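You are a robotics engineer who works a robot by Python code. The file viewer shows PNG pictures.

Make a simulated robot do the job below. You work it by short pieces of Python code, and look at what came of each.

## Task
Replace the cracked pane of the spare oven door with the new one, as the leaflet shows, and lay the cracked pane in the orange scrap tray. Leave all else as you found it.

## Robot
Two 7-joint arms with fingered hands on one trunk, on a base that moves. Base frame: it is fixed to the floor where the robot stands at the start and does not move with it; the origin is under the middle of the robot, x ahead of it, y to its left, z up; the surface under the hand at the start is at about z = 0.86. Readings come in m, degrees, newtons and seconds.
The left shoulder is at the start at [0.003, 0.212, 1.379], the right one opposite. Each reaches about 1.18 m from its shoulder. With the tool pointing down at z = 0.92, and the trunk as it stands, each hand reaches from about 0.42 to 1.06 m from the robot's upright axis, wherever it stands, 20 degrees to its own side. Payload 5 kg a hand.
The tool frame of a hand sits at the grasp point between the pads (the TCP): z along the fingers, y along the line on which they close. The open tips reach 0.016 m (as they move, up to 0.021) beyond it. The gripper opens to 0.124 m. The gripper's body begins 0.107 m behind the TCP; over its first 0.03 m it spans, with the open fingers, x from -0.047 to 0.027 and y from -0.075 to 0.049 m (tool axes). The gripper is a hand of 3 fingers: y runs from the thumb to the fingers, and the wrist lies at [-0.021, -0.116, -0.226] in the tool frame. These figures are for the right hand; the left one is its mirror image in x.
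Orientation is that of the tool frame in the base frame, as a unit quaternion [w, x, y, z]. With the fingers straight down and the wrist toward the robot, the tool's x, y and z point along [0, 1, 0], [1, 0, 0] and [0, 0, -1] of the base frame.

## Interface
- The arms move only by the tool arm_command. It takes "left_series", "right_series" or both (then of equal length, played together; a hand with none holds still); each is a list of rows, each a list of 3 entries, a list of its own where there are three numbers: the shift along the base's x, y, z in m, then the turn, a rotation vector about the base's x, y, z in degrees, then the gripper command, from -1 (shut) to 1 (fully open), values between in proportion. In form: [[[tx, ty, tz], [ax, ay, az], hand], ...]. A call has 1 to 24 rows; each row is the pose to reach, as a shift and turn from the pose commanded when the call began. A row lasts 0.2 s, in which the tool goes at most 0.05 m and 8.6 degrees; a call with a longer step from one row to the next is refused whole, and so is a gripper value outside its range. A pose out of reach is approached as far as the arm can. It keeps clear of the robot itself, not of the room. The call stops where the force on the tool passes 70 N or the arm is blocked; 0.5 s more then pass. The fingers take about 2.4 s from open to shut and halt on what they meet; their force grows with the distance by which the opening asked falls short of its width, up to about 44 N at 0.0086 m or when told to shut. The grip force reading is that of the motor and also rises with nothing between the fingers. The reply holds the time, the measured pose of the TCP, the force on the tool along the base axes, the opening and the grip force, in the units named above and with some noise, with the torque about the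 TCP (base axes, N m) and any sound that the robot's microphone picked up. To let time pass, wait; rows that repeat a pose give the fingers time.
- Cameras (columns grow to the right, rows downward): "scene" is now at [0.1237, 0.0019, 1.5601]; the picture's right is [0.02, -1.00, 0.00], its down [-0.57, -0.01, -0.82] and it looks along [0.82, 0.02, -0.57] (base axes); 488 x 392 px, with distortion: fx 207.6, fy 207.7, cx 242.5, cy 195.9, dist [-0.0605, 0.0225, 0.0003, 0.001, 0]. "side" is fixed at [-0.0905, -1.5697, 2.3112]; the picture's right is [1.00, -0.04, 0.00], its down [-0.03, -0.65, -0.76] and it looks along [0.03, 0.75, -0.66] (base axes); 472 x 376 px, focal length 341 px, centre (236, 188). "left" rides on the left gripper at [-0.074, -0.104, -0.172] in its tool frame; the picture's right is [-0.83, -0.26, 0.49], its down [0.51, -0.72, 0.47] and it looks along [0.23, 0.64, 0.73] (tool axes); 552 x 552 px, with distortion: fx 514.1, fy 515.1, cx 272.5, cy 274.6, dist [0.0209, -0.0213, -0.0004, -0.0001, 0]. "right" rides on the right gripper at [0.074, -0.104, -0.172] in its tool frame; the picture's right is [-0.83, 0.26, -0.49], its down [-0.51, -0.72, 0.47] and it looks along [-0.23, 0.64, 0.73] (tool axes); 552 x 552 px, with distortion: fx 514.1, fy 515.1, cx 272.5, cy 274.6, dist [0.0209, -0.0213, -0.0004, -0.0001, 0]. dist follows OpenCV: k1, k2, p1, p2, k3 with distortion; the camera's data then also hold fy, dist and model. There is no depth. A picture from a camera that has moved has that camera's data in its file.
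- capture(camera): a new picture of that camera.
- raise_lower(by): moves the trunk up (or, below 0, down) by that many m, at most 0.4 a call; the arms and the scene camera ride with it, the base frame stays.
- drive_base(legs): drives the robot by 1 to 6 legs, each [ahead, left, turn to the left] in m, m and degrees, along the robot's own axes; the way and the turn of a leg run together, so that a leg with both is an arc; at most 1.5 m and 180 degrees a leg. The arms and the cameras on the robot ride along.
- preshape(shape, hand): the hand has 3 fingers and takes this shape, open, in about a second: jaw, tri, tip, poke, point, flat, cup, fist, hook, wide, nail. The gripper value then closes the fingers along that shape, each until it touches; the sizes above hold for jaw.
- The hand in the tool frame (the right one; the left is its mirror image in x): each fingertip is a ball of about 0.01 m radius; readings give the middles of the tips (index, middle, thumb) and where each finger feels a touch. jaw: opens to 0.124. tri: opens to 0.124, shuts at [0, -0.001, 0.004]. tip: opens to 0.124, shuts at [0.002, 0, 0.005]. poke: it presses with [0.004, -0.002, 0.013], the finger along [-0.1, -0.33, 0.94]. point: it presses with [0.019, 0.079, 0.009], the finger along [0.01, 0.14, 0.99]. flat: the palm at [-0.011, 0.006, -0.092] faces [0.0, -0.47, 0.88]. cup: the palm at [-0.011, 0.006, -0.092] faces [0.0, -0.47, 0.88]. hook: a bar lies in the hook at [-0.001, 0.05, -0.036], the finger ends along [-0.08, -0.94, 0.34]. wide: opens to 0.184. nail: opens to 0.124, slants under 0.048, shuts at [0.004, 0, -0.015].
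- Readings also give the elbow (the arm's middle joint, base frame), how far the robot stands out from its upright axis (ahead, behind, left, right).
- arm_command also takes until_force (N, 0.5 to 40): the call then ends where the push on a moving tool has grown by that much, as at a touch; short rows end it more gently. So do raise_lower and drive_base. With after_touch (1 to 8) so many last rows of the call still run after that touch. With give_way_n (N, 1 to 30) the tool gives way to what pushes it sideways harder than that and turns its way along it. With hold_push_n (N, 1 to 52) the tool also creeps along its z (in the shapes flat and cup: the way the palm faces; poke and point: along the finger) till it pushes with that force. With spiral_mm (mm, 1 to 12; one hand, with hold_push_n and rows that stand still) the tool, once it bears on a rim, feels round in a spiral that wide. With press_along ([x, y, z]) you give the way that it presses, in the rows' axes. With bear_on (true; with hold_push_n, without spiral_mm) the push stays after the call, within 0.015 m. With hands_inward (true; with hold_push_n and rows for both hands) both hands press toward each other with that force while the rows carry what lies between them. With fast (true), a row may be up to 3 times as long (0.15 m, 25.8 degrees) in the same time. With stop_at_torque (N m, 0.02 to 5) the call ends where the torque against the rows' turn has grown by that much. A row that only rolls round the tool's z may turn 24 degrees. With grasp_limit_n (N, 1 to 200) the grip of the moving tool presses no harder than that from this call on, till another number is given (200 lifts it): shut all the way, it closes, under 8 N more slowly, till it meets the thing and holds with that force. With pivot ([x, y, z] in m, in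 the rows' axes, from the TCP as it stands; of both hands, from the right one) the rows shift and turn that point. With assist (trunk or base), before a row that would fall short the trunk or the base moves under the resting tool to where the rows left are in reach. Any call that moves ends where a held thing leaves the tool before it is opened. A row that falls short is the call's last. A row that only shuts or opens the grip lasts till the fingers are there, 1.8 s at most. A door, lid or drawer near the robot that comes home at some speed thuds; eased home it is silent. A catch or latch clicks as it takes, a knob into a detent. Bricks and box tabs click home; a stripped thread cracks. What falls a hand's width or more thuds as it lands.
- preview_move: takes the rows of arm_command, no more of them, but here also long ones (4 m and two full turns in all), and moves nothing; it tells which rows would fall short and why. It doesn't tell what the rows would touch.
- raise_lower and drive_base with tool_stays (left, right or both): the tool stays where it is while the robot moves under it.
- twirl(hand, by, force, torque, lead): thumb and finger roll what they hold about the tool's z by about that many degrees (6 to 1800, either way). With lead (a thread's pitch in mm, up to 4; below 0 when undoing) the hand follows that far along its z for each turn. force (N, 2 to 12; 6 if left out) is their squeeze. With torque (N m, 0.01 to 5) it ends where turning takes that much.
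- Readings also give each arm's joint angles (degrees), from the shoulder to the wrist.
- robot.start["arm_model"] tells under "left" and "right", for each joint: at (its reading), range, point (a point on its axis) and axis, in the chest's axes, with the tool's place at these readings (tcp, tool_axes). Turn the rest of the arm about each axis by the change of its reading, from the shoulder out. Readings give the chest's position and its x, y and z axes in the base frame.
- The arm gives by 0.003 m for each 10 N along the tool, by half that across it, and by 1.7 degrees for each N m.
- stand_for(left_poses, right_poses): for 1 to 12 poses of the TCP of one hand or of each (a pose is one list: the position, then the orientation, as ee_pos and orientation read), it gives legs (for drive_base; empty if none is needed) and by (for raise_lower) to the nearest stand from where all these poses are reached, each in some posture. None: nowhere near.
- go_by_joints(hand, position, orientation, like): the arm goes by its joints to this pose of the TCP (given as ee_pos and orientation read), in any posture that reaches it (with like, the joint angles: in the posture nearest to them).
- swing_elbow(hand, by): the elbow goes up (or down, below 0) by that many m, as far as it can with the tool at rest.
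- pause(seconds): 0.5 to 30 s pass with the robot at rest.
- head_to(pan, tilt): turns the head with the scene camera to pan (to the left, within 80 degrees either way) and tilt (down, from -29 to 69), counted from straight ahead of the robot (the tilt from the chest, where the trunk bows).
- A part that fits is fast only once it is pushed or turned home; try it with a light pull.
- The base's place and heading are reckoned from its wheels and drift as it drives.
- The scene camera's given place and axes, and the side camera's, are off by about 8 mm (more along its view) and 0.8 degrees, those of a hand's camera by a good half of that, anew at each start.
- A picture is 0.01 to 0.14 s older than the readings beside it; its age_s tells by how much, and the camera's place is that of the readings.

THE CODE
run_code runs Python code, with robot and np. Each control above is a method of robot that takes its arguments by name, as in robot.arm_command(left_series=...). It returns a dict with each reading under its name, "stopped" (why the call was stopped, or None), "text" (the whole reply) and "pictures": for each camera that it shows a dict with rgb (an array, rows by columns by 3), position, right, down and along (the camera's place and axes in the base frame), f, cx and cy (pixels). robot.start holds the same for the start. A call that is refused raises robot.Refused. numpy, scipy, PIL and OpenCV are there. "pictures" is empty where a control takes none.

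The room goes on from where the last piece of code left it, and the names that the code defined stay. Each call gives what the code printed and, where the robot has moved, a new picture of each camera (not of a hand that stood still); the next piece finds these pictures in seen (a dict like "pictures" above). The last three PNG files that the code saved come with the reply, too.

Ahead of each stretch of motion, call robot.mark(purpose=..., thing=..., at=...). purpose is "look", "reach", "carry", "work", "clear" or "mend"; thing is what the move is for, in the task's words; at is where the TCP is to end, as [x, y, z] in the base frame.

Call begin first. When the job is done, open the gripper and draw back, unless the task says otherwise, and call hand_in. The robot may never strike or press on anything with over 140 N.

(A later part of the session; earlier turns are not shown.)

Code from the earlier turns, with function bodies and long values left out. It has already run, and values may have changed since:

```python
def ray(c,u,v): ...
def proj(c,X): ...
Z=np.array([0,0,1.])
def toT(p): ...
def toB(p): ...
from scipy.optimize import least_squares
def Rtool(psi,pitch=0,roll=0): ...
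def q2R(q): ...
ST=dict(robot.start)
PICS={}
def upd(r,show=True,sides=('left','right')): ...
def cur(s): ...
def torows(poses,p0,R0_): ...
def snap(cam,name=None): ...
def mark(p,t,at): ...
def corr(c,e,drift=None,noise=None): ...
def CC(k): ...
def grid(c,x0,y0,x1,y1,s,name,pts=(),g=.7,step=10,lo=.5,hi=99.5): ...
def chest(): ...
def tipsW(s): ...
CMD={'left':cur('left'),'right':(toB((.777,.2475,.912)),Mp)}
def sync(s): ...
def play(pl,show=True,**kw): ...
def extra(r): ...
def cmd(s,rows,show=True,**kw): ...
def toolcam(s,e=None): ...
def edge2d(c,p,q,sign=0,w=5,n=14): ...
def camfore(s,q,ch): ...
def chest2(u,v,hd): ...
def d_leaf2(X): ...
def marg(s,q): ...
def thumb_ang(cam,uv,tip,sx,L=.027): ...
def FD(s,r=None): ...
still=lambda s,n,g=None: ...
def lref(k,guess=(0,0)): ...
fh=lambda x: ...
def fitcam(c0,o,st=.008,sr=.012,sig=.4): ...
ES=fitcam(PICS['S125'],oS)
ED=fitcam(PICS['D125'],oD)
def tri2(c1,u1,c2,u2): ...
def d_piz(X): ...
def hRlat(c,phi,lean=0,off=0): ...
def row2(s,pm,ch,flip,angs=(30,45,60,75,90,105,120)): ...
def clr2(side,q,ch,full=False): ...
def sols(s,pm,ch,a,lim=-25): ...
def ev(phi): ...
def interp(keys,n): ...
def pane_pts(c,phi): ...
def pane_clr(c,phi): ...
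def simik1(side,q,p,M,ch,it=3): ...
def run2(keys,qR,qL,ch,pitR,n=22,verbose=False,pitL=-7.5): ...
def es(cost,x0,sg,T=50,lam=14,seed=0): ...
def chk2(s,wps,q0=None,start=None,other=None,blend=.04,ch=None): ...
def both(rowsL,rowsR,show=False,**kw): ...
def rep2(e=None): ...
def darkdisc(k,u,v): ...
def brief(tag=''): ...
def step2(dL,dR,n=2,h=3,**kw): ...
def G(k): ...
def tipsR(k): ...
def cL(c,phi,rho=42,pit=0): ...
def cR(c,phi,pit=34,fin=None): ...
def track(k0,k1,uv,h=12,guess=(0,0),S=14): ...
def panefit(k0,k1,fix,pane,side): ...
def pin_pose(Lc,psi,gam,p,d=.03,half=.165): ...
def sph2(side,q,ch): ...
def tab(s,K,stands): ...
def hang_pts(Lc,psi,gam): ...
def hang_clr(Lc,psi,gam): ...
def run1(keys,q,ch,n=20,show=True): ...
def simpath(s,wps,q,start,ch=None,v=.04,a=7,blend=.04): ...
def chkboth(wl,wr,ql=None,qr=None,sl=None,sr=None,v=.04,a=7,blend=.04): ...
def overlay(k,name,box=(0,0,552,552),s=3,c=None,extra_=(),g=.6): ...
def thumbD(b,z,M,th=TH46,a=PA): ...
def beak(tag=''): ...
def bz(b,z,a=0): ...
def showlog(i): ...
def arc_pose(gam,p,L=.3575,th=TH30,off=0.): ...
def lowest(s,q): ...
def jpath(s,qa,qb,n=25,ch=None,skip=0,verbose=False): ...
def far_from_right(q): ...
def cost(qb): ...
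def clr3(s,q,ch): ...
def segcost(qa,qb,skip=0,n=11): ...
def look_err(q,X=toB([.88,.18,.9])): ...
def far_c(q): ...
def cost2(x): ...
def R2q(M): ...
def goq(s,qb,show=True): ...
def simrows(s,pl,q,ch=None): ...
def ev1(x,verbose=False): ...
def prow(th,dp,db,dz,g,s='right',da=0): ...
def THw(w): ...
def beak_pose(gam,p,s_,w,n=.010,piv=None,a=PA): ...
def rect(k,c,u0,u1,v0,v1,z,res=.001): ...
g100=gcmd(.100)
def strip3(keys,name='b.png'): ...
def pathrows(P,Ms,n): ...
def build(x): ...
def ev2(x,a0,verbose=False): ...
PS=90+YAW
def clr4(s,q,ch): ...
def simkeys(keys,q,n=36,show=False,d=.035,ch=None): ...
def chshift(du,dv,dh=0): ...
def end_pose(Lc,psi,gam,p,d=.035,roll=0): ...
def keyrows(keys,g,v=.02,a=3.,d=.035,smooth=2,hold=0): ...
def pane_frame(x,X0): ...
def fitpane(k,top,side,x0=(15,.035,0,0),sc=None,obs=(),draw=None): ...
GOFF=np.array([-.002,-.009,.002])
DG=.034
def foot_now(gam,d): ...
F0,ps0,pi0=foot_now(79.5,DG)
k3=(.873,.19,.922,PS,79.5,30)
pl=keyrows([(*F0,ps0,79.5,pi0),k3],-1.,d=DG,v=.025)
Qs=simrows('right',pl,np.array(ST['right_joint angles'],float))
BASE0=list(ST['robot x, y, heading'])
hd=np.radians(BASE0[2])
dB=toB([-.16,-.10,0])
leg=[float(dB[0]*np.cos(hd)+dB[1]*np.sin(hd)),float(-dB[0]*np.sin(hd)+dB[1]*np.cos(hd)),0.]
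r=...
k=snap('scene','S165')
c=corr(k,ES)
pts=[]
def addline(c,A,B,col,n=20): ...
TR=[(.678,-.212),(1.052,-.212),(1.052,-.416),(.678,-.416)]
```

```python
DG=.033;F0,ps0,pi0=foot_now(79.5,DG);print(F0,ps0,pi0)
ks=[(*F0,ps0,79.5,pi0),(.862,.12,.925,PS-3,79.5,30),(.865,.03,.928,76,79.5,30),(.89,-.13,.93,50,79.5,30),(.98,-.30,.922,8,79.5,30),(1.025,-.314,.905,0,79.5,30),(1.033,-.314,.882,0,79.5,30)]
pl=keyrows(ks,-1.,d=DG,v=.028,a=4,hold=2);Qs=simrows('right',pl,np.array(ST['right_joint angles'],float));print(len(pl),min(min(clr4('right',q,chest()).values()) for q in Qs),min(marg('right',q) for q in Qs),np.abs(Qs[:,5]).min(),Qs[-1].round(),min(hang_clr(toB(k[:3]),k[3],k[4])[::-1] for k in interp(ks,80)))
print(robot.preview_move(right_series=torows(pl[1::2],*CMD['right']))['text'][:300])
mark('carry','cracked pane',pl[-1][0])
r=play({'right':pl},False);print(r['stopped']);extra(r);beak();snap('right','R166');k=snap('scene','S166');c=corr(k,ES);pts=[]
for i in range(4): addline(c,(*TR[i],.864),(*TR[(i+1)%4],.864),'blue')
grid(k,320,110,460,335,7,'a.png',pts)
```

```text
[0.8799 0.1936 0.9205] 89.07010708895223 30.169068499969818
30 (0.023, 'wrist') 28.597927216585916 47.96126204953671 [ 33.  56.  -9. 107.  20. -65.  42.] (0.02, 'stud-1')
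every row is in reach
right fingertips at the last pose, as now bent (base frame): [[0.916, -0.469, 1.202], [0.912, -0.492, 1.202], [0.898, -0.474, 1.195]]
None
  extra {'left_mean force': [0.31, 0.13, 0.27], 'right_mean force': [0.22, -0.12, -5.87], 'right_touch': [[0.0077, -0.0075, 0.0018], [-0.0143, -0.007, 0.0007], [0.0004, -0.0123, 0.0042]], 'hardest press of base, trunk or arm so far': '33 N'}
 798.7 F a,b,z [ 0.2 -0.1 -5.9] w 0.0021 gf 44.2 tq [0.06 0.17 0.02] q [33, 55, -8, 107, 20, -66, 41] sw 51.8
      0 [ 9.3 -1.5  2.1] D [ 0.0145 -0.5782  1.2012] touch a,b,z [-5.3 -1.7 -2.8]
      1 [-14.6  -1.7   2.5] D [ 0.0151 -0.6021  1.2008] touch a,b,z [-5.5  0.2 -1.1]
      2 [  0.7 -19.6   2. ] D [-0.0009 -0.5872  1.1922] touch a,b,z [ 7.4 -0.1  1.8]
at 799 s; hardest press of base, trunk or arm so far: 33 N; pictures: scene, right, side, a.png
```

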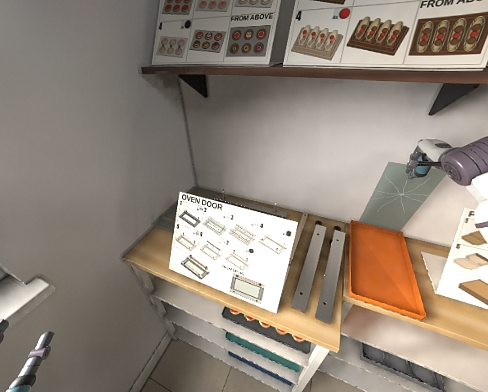

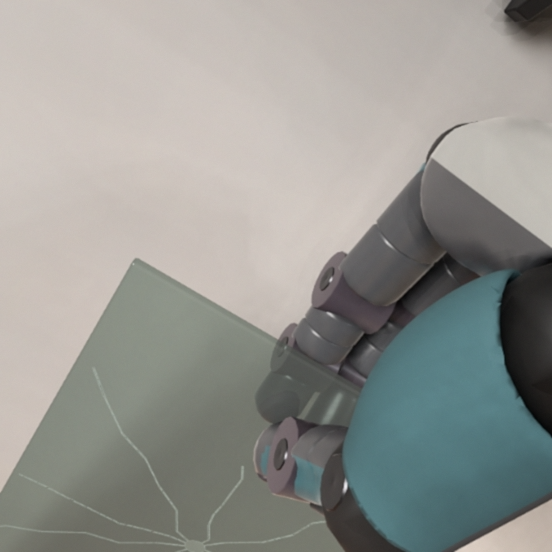

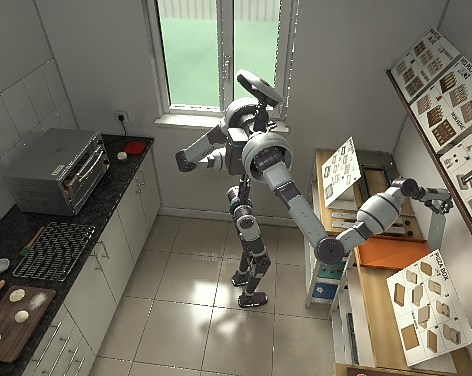

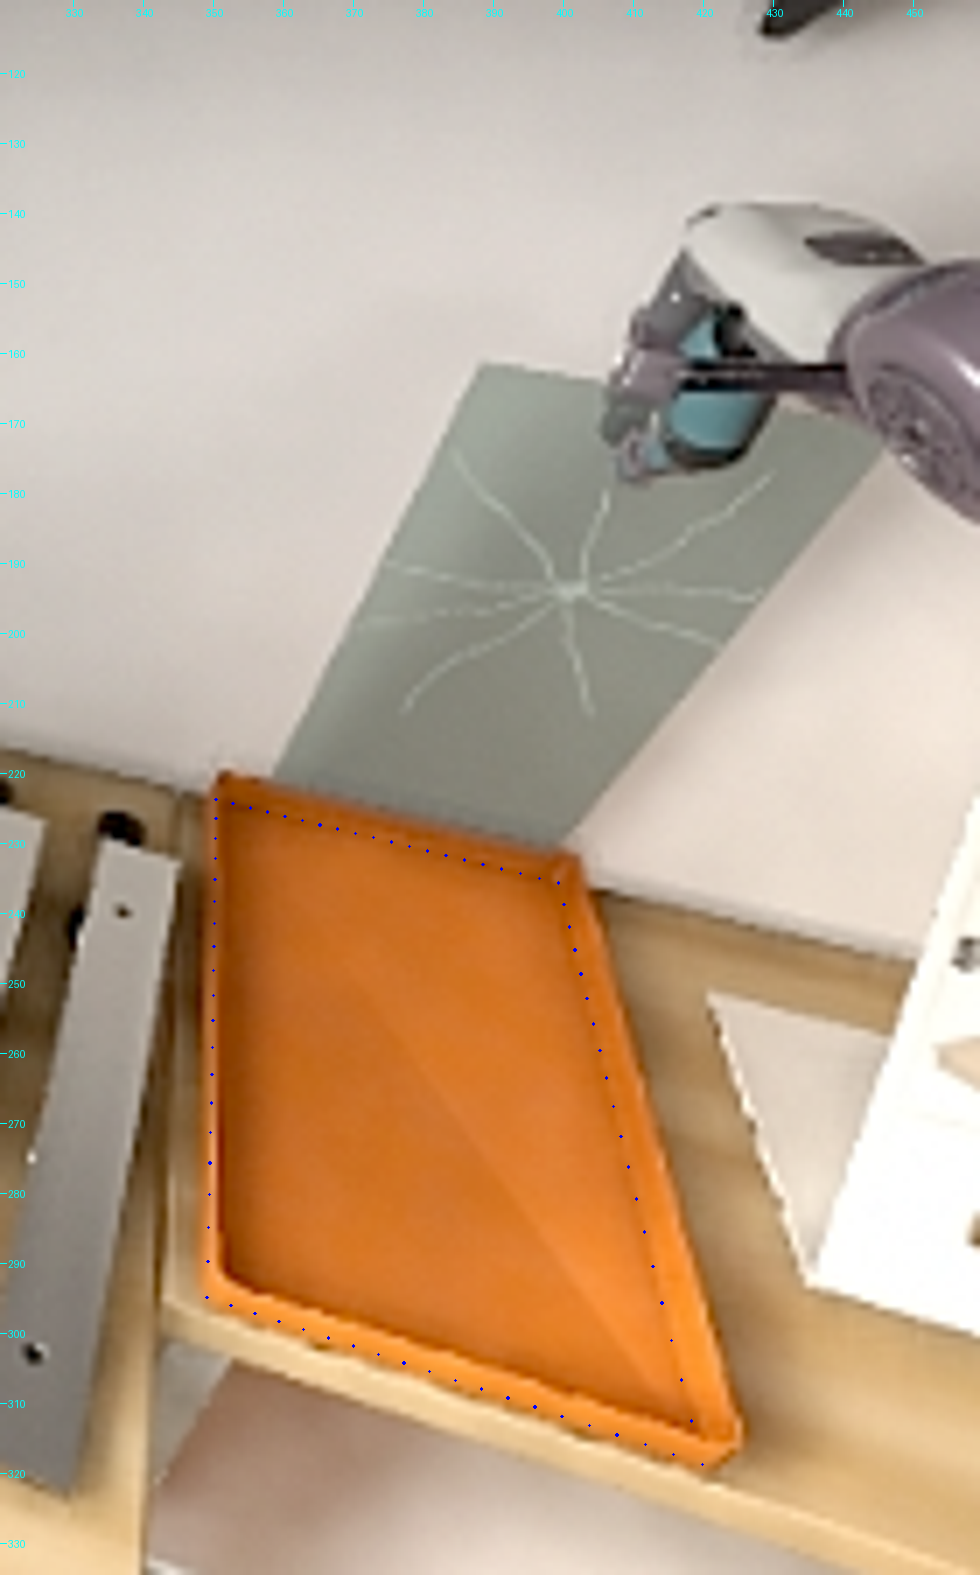

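```python
kd=snap('side','D166');cd=corr(kd,ED)
x166=fitpane('R166',((146,264),(270,333)),((130,270),(15,465)),obs=[(c,(0,.0825),(388,161.5)),(c,(.35,.0825),(358.3,221.3)),(c,(.35,-.0825),(399.3,231.3))])
p,M=cur('right');T0,al,ac=x166[1];cor=[p+M@(T0+al*a+ac*b) for a in(0,.35) for b in(-.0825,.0825)]
pts=[(*x,'red') for x in proj(cd,cor)]
for i in range(4): addline(cd,(*TR[i],.881),(*TR[(i+1)%4],.881),'cyan')
grid(kd,390,185,472,285,14,'a.png',pts);pts=[(*x,'red') for x in proj(c,cor)];grid(k,340,205,420,245,18,'b.png',pts)
```

```text
R166 tilt,d,lat,turn [16.6591  0.0345 -0.0012 -0.6976] res [-0.5  0.2 -1.3  0.3 -1.6 -0.3 -0.3] gamma 76.3 foot [ 1.0475 -0.316   0.8901] foot slope -0.6
at 799 s; hardest press of base, trunk or arm so far: 33 N; pictures: a.png, b.png
```

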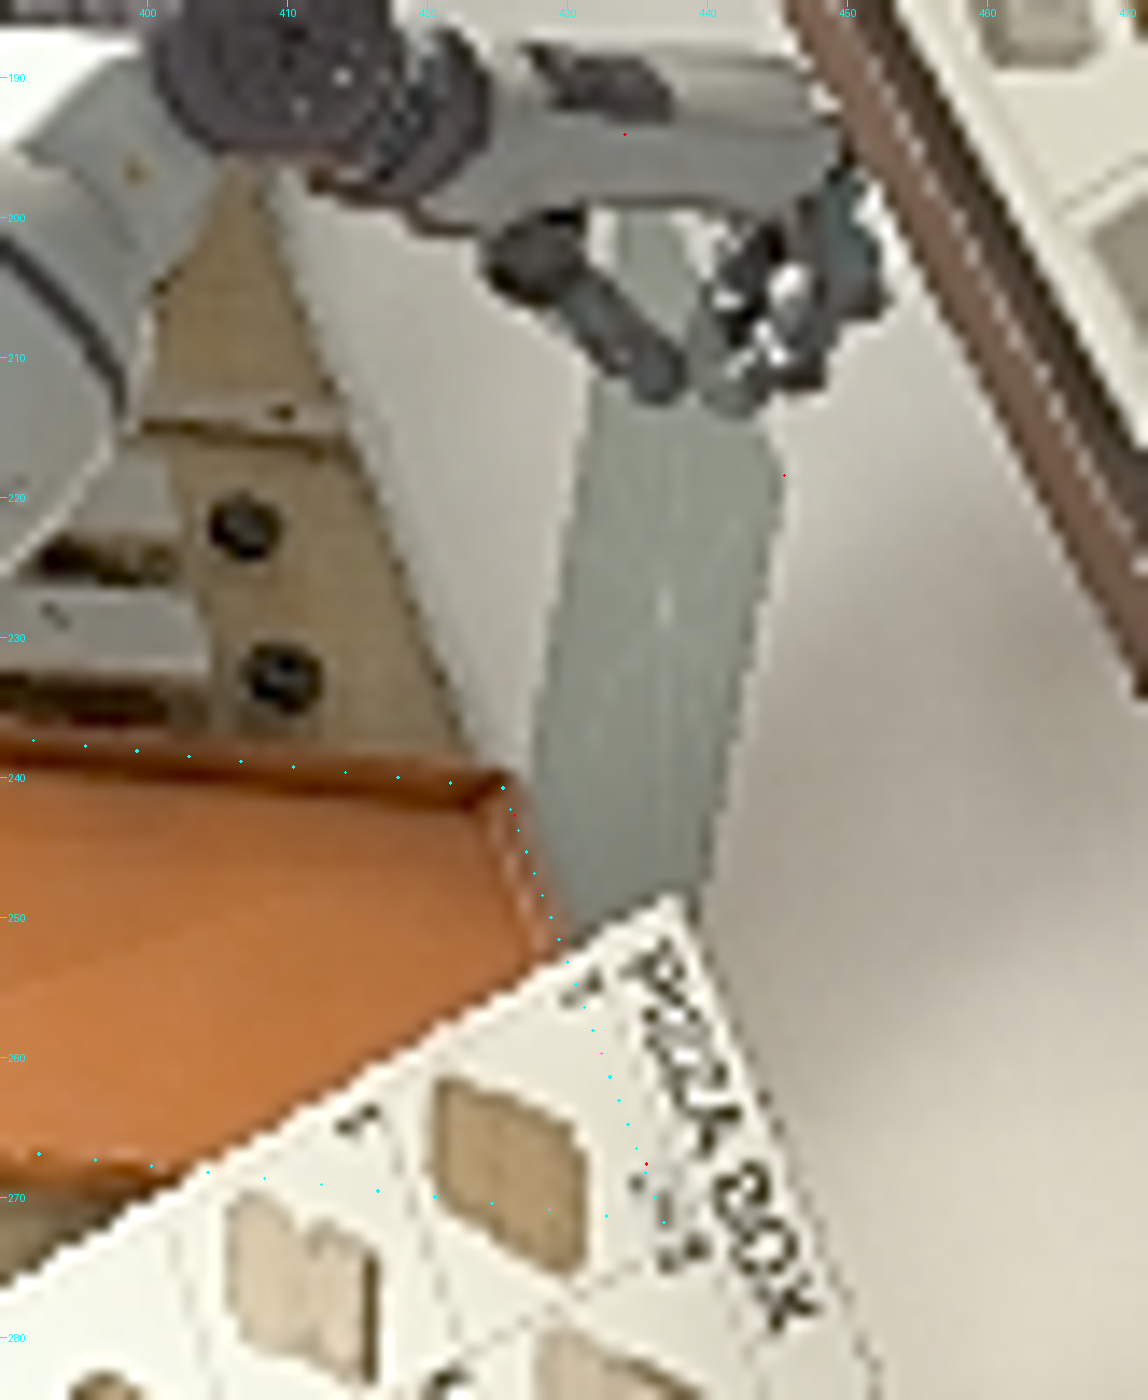

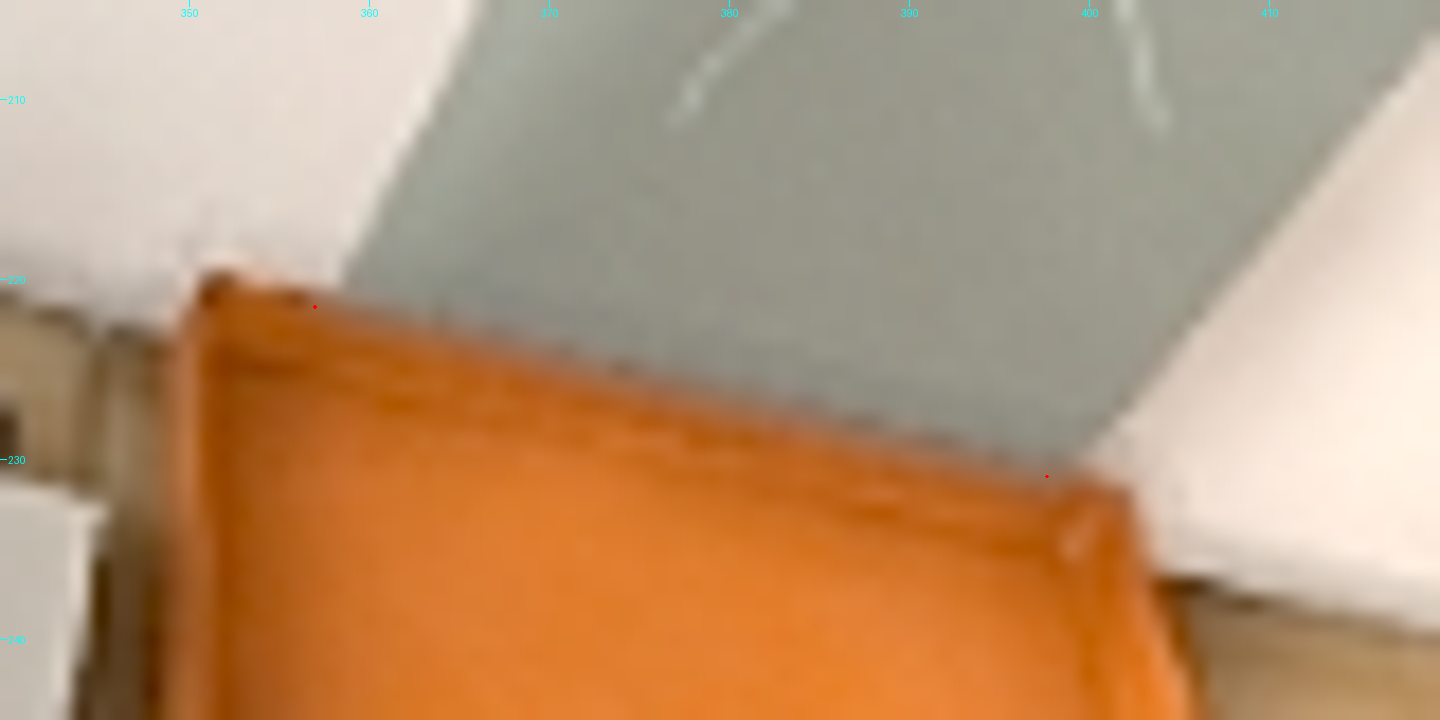

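```python
d0=toB([-.014,.007,0])
rows=[[d0*.5,[0,0,0],-1],[d0+[0,0,-.003],[0,0,0],-1]]+[[d0+[0,0,-z],[0,0,0],-1] for z in(.008,.013,.017,.020,.023,.026,.029,.032,.035)]
mark('carry','cracked pane',CMD['right'][0]+d0+[0,0,-.026])
r=cmd('right',rows,show=False,until_force=2.5);print(r['stopped']);beak();print(toT(cur('right')[0]));snap('right','R167');k=snap('scene','S167');c=corr(k,ES);grid(k,340,205,420,245,18,'b.png')
```

```text
stopped in row 10 (right hand): the force on the tool changed by as much as was asked; the commanded pose now lies on the row's line, as far along as the tool got
 801.4 F a,b,z [-0.7 -0.2 -5.5] w 0.0016 gf 44.2 tq [0.04 0.17 0.01] q [30, 55, -7, 109, 18, -65, 43] sw 53.0
      0 [ 9.3 -1.5  2.1] D [ 0.0034 -0.5721  1.1783] touch a,b,z [-5.2 -2.4 -1.2]
      1 [-14.6  -1.7   2.5] D [ 0.004  -0.596   1.1777] touch a,b,z [-5.  -0.4 -1.2]
      2 [  0.7 -19.6   2. ] D [-0.012  -0.5811  1.1692] touch a,b,z [ 6.9 -0.7  1.9]
[ 0.9699 -0.3043  1.1808]
at 801 s; hardest press of base, trunk or arm so far: 33 N; pictures: scene, right, side, b.png
```

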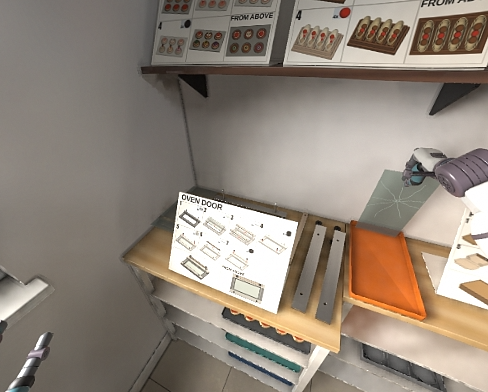

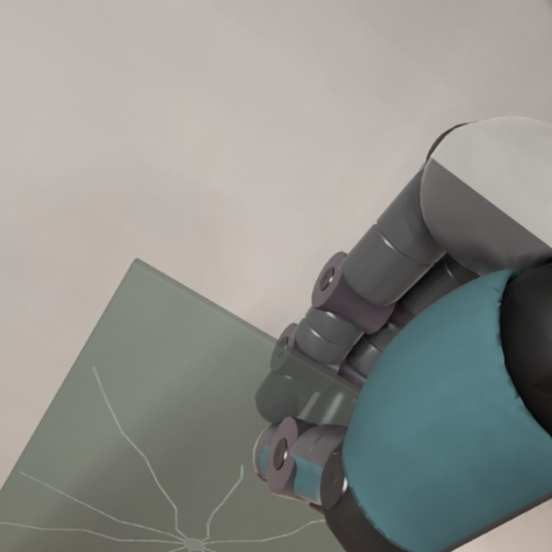

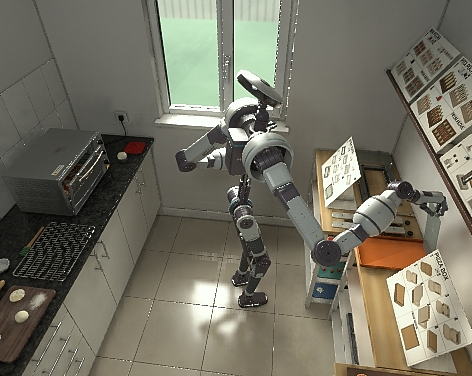

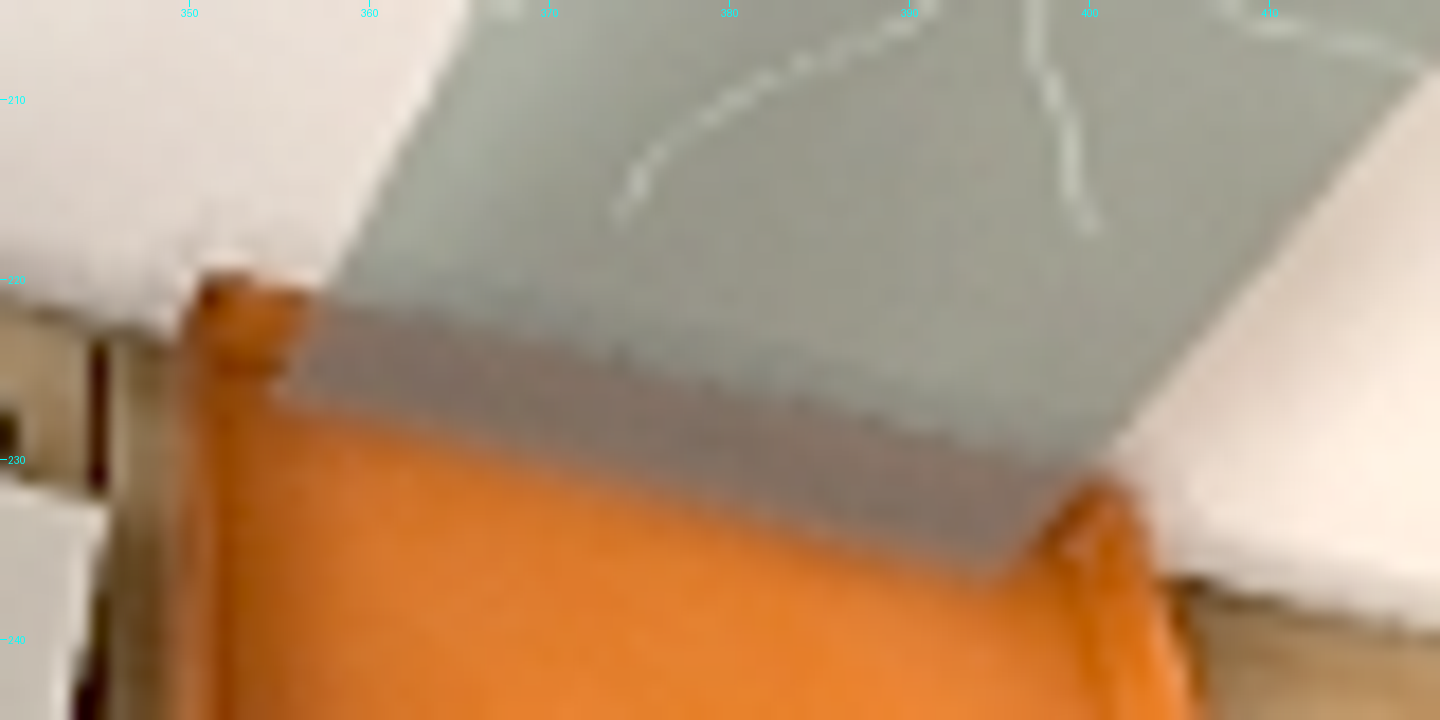

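```python
DG=.034;GOFF=np.array([-.002,-.0095,.002]);F0,ps0,pi0=foot_now(76.3,DG);print(F0,ps0,pi0)
zf=F0[2]-.002
ks=[(*F0,ps0,76.3,pi0),(F0[0],F0[1],zf,0,72,32),(F0[0]+.001,F0[1],zf,0,58,37),(1.049,F0[1],zf,0,45,42)]
pl=keyrows(ks,-1.,d=DG,v=.02,a=3,hold=2);Qs=simrows('right',pl,np.array(ST['right_joint angles'],float));print(len(pl),min(min(clr4('right',q,chest()).values()) for q in Qs),min(marg('right',q) for q in Qs),np.abs(Qs[:,5]).min(),Qs[-1].round())
mark('carry','cracked pane',pl[-1][0])
r=play({'right':pl},False);print(r['stopped']);extra(r);beak();snap('right','R168');k=snap('scene','S168');c=corr(k,ES);pts=[]
for i in range(4): addline(c,(*TR[i],.864),(*TR[(i+1)%4],.864),'blue')
grid(k,340,180,460,325,10,'b.png',pts)
```

```text
[ 1.0375 -0.3063  0.8673] 0.0352492007070092 30.268860711856693
13 (0.057, 'finger') 16.549075207293285 55.359212548232804 [ -3.  48.   6. 127.  -8. -55.  56.]
None
  extra {'left_mean force': [-0.02, -0.01, -0.08], 'right_mean force': [-0.48, 0.0, -2.56], 'right_touch': [[0.0082, -0.0088, 0.0012], [-0.0152, -0.0092, 0.0019], [0.0008, -0.0122, 0.0022]], 'hardest press of base, trunk or arm so far': '33 N'}
 805.1 F a,b,z [-0.5 -0.1 -2.6] w 0.0013 gf 43.4 tq [ 0.06 -0.03 -0.01] q [-3, 47, 7, 128, -8, -56, 56] sw 54.0
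      0 [ 7.5 -2.9  0.6] D [-0.1371 -0.5778  1.0967] touch a,b,z [-4.   0.6 -4.4]
      1 [-15.3  -2.7   1.5] D [-0.136  -0.6006  1.0962] touch a,b,z [-4.6  0.  -4.6]
      2 [ -0.3 -20.4   2.7] D [-0.1486 -0.5859  1.0835] touch a,b,z [5.7 1.2 5.9]
at 805 s; hardest press of base, trunk or arm so far: 33 N; pictures: scene, right, side, b.png
```

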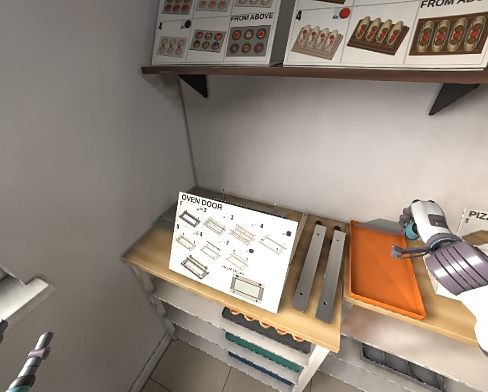

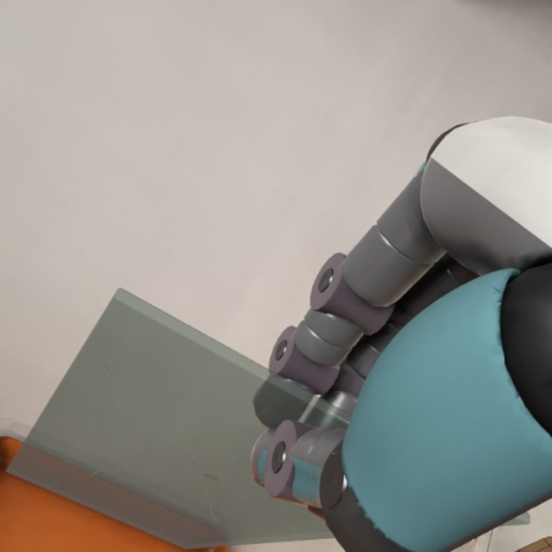

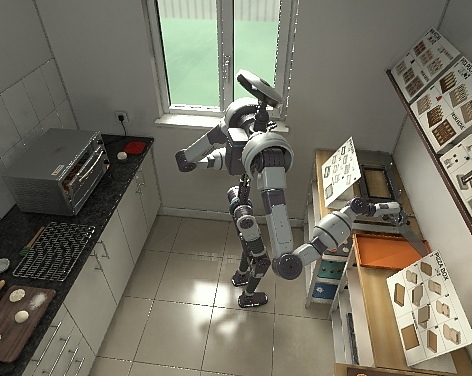

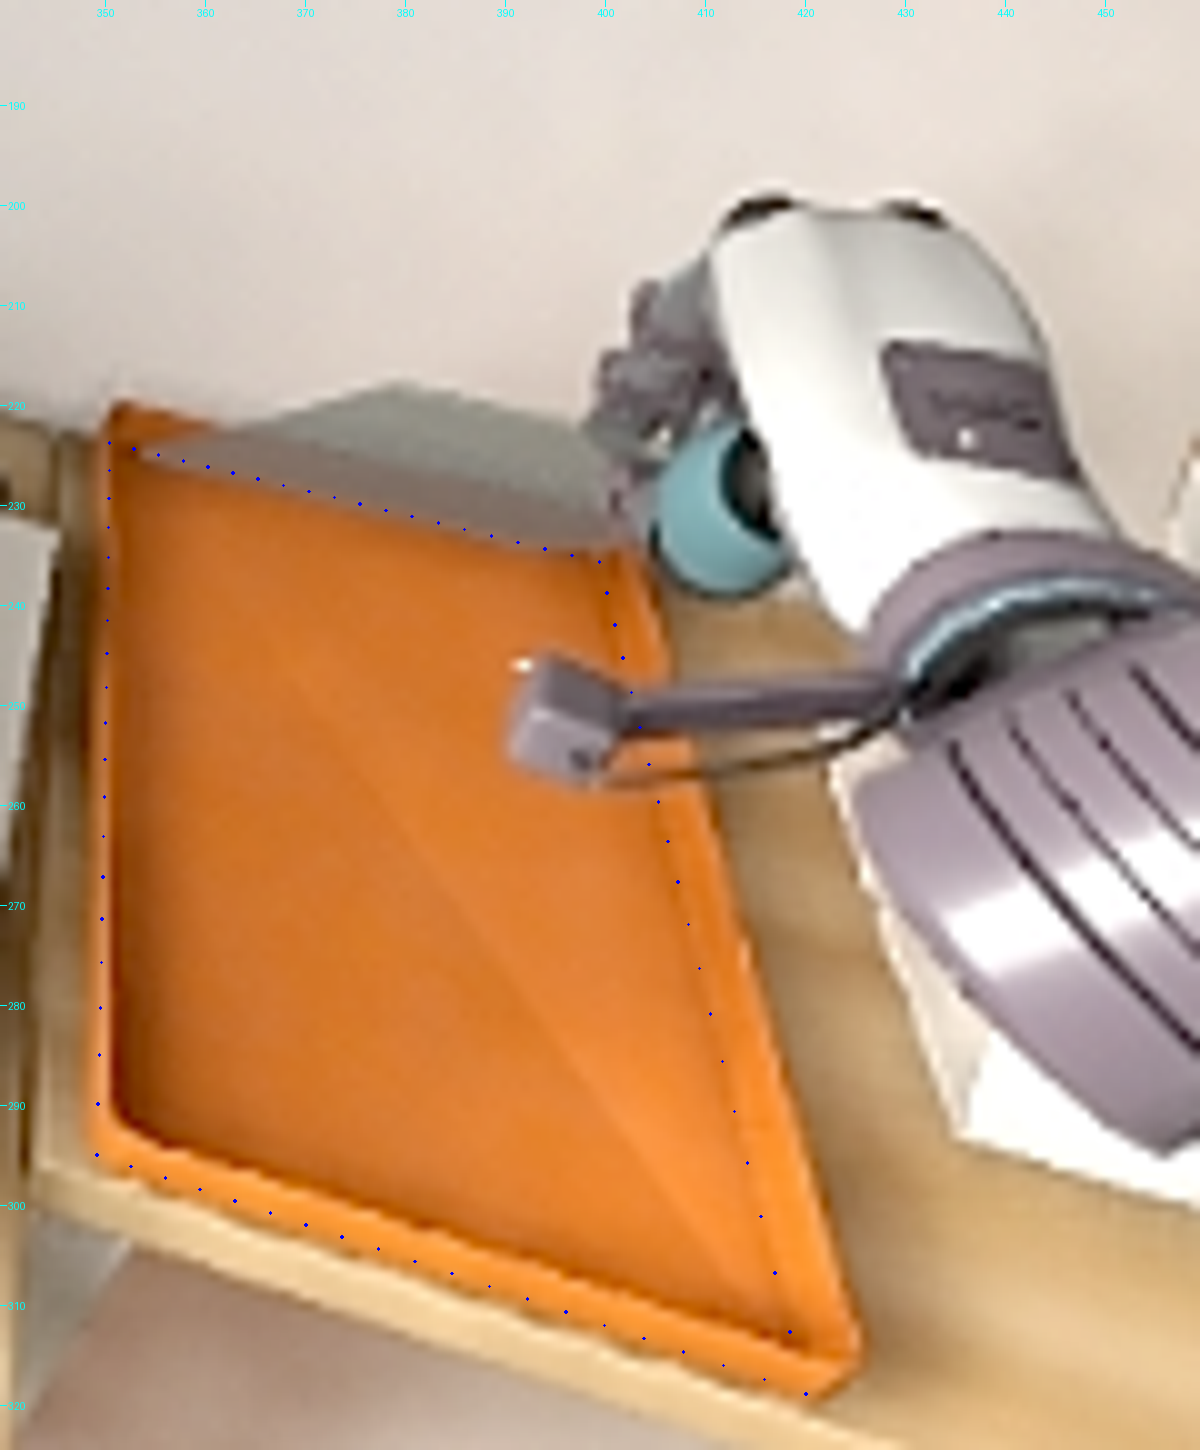

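```python
x168=fitpane('R168',((130,293),(250,357)),((112,300),(20,452)),x0=(0,.035,0,0),obs=[(CC('R168'),(.35,.0825),(7.5,471.5)),(c,(0,.0825),(379,217.8))])
p,M=cur('right');T0,al,ac=x168[1];print(toT(p+M@T0),toT(M@al),[toT(t).round(4) for t in tipsW('right')])
grid(PICS['R168'],0,420,260,552,7,'a.png',[(*x,'red') for x in proj(CC('R168'),np.linspace(toB([1.052,-.212,.864]),toB([1.052,-.416,.864]),30))]+[(*x,'cyan') for x in proj(CC('R168'),np.linspace(toB([1.052,-.212,.881]),toB([1.052,-.416,.881]),30))])
```

```text
R168 tilt,d,lat,turn [-2.424   0.0312  0.0001  0.5452] res [-0.5 -0.3 -0.9  0.2 -0.1] gamma 45.6 foot [ 1.0463 -0.3062  0.8622] foot slope 0.15
[ 0.8015 -0.3073  1.1123] [ 0.6995  0.0034 -0.7146] [array([ 0.829 , -0.2978,  1.0967]), array([ 0.8297, -0.3206,  1.0962]), array([ 0.8174, -0.3056,  1.0835])]
at 805 s; hardest press of base, trunk or arm so far: 33 N; pictures: a.png
```

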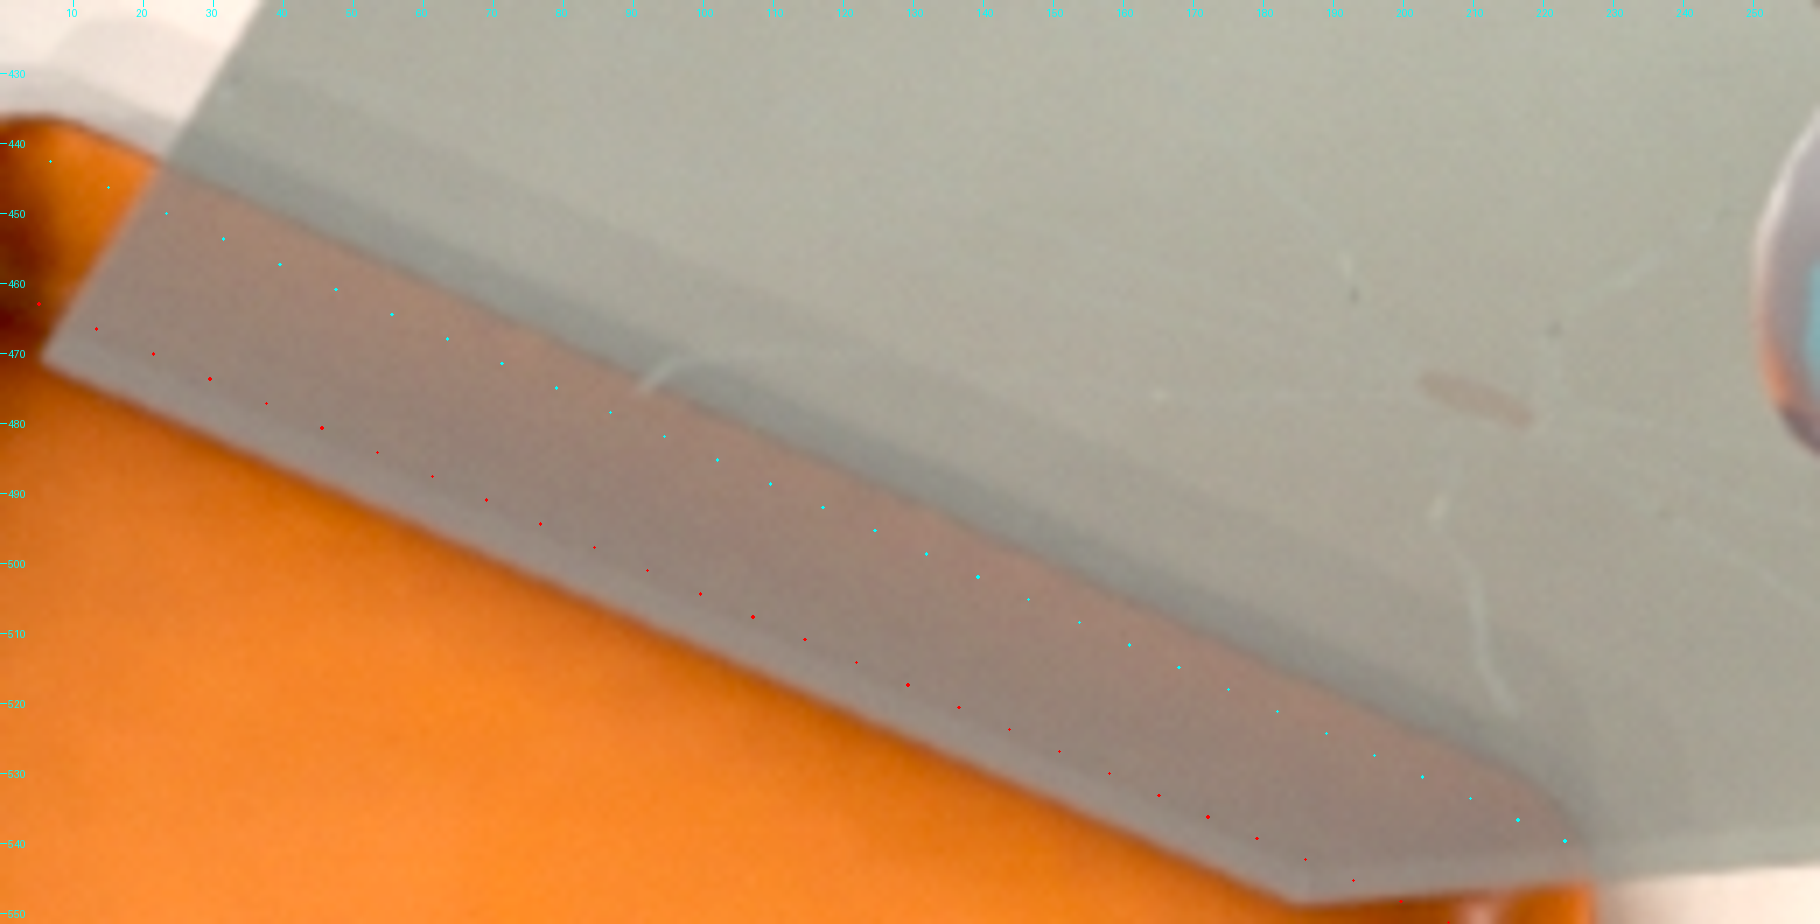

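```python
PV=np.array([1.045,.8635]);VT=-.3065;W100=np.array([0,-.0615,.0035])
def tray_pose(u,z,p): M=Rtool(0,-p);return toB([u,VT,z])-M@W100,M,g100
def ar(al,Rr): return PV[0]-Rr*np.cos(np.radians(al)),PV[1]+Rr*np.sin(np.radians(al))
mark('carry','cracked pane',tray_pose(.700,.884,40)[0])
r=cmd('right',still('right',1,g100),show=False);beak();t=toT(tipsW('right')[2]);a0=np.degrees(np.arctan2(t[2]-PV[1],PV[0]-t[0]));R0=np.hypot(t[2]-PV[1],PV[0]-t[0]);print(a0,R0,t)
sync('right')
n=18;w_=np.ones(n);w_[:2]=(.3,.7);w_[-4:]=(.8,.6,.4,.2);f=np.cumsum(w_)/w_.sum();pl=[]
for x in f:
    al_=a0+(3.9-a0)*x;pl.append(tray_pose(*ar(al_,np.interp(x,[0,.2,.45,1],[R0,.331,.337,.343])),42-2*x))
pl+=[pl[-1]]*2;Qs=simrows('right',pl,np.array(ST['right_joint angles'],float));print(min(min(clr4('right',q,chest()).values()) for q in Qs),min(marg('right',q) for q in Qs),np.abs(Qs[:,5]).min(),Qs[-1].round())
if ST['right_force'][2]<-.7:
    r=play({'right':pl},False);print(r['stopped']);extra(r);beak();print(toT(tipsW('right')[2]));snap('right','R169');k=snap('scene','S169');grid(k,340,200,460,325,10,'b.png')
```

```text
807.8 F a,b,z [-1.   0.  -2.1] w 0.1062 gf 0.1 tq [ 0.02 -0.02 -0.02] q [-3, 48, 7, 128, -8, -56, 56] sw 54.0
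      0 [ 7.2 59.2  4.5] D [-0.0897 -0.5764  1.1368] 
      1 [-16.2  59.3   4.8] D [-0.089  -0.5998  1.1367] 
      2 [  0.7 -72.4   1.7] D [-0.189  -0.5849  1.0505] touch a,b,z [-0.3  0.2 19.2]
34.90465651619983 0.32679219145327804 [ 0.777  -0.3038  1.0505]
(0.085, 'wrist') 14.41726614331418 40.78182883987499 [-17.  33.   6. 123. -27. -41.  62.]
None
  extra {'left_mean force': [0.03, -0.04, 0.2], 'right_mean force': [0.1, -0.28, 0.31], 'hardest press of base, trunk or arm so far': '33 N'}
 812.2 F a,b,z [ 0.2 -0.3  0.3] w 0.1013 gf 0.1 tq [ 0.02  0.   -0.01] q [-17, 33, 6, 124, -27, -42, 62] sw 49.2
      0 [ 7.2 59.2  4.5] D [-0.1691 -0.5793  0.9644] 
      1 [-16.2  59.3   4.8] D [-0.1684 -0.6027  0.9642] 
      2 [ -0.3 -60.5   4.1] D [-0.2615 -0.5882  0.8885] 
[ 0.7044 -0.3056  0.8885]
at 812 s; hardest press of base, trunk or arm so far: 33 N; pictures: scene, right, side, b.png
```

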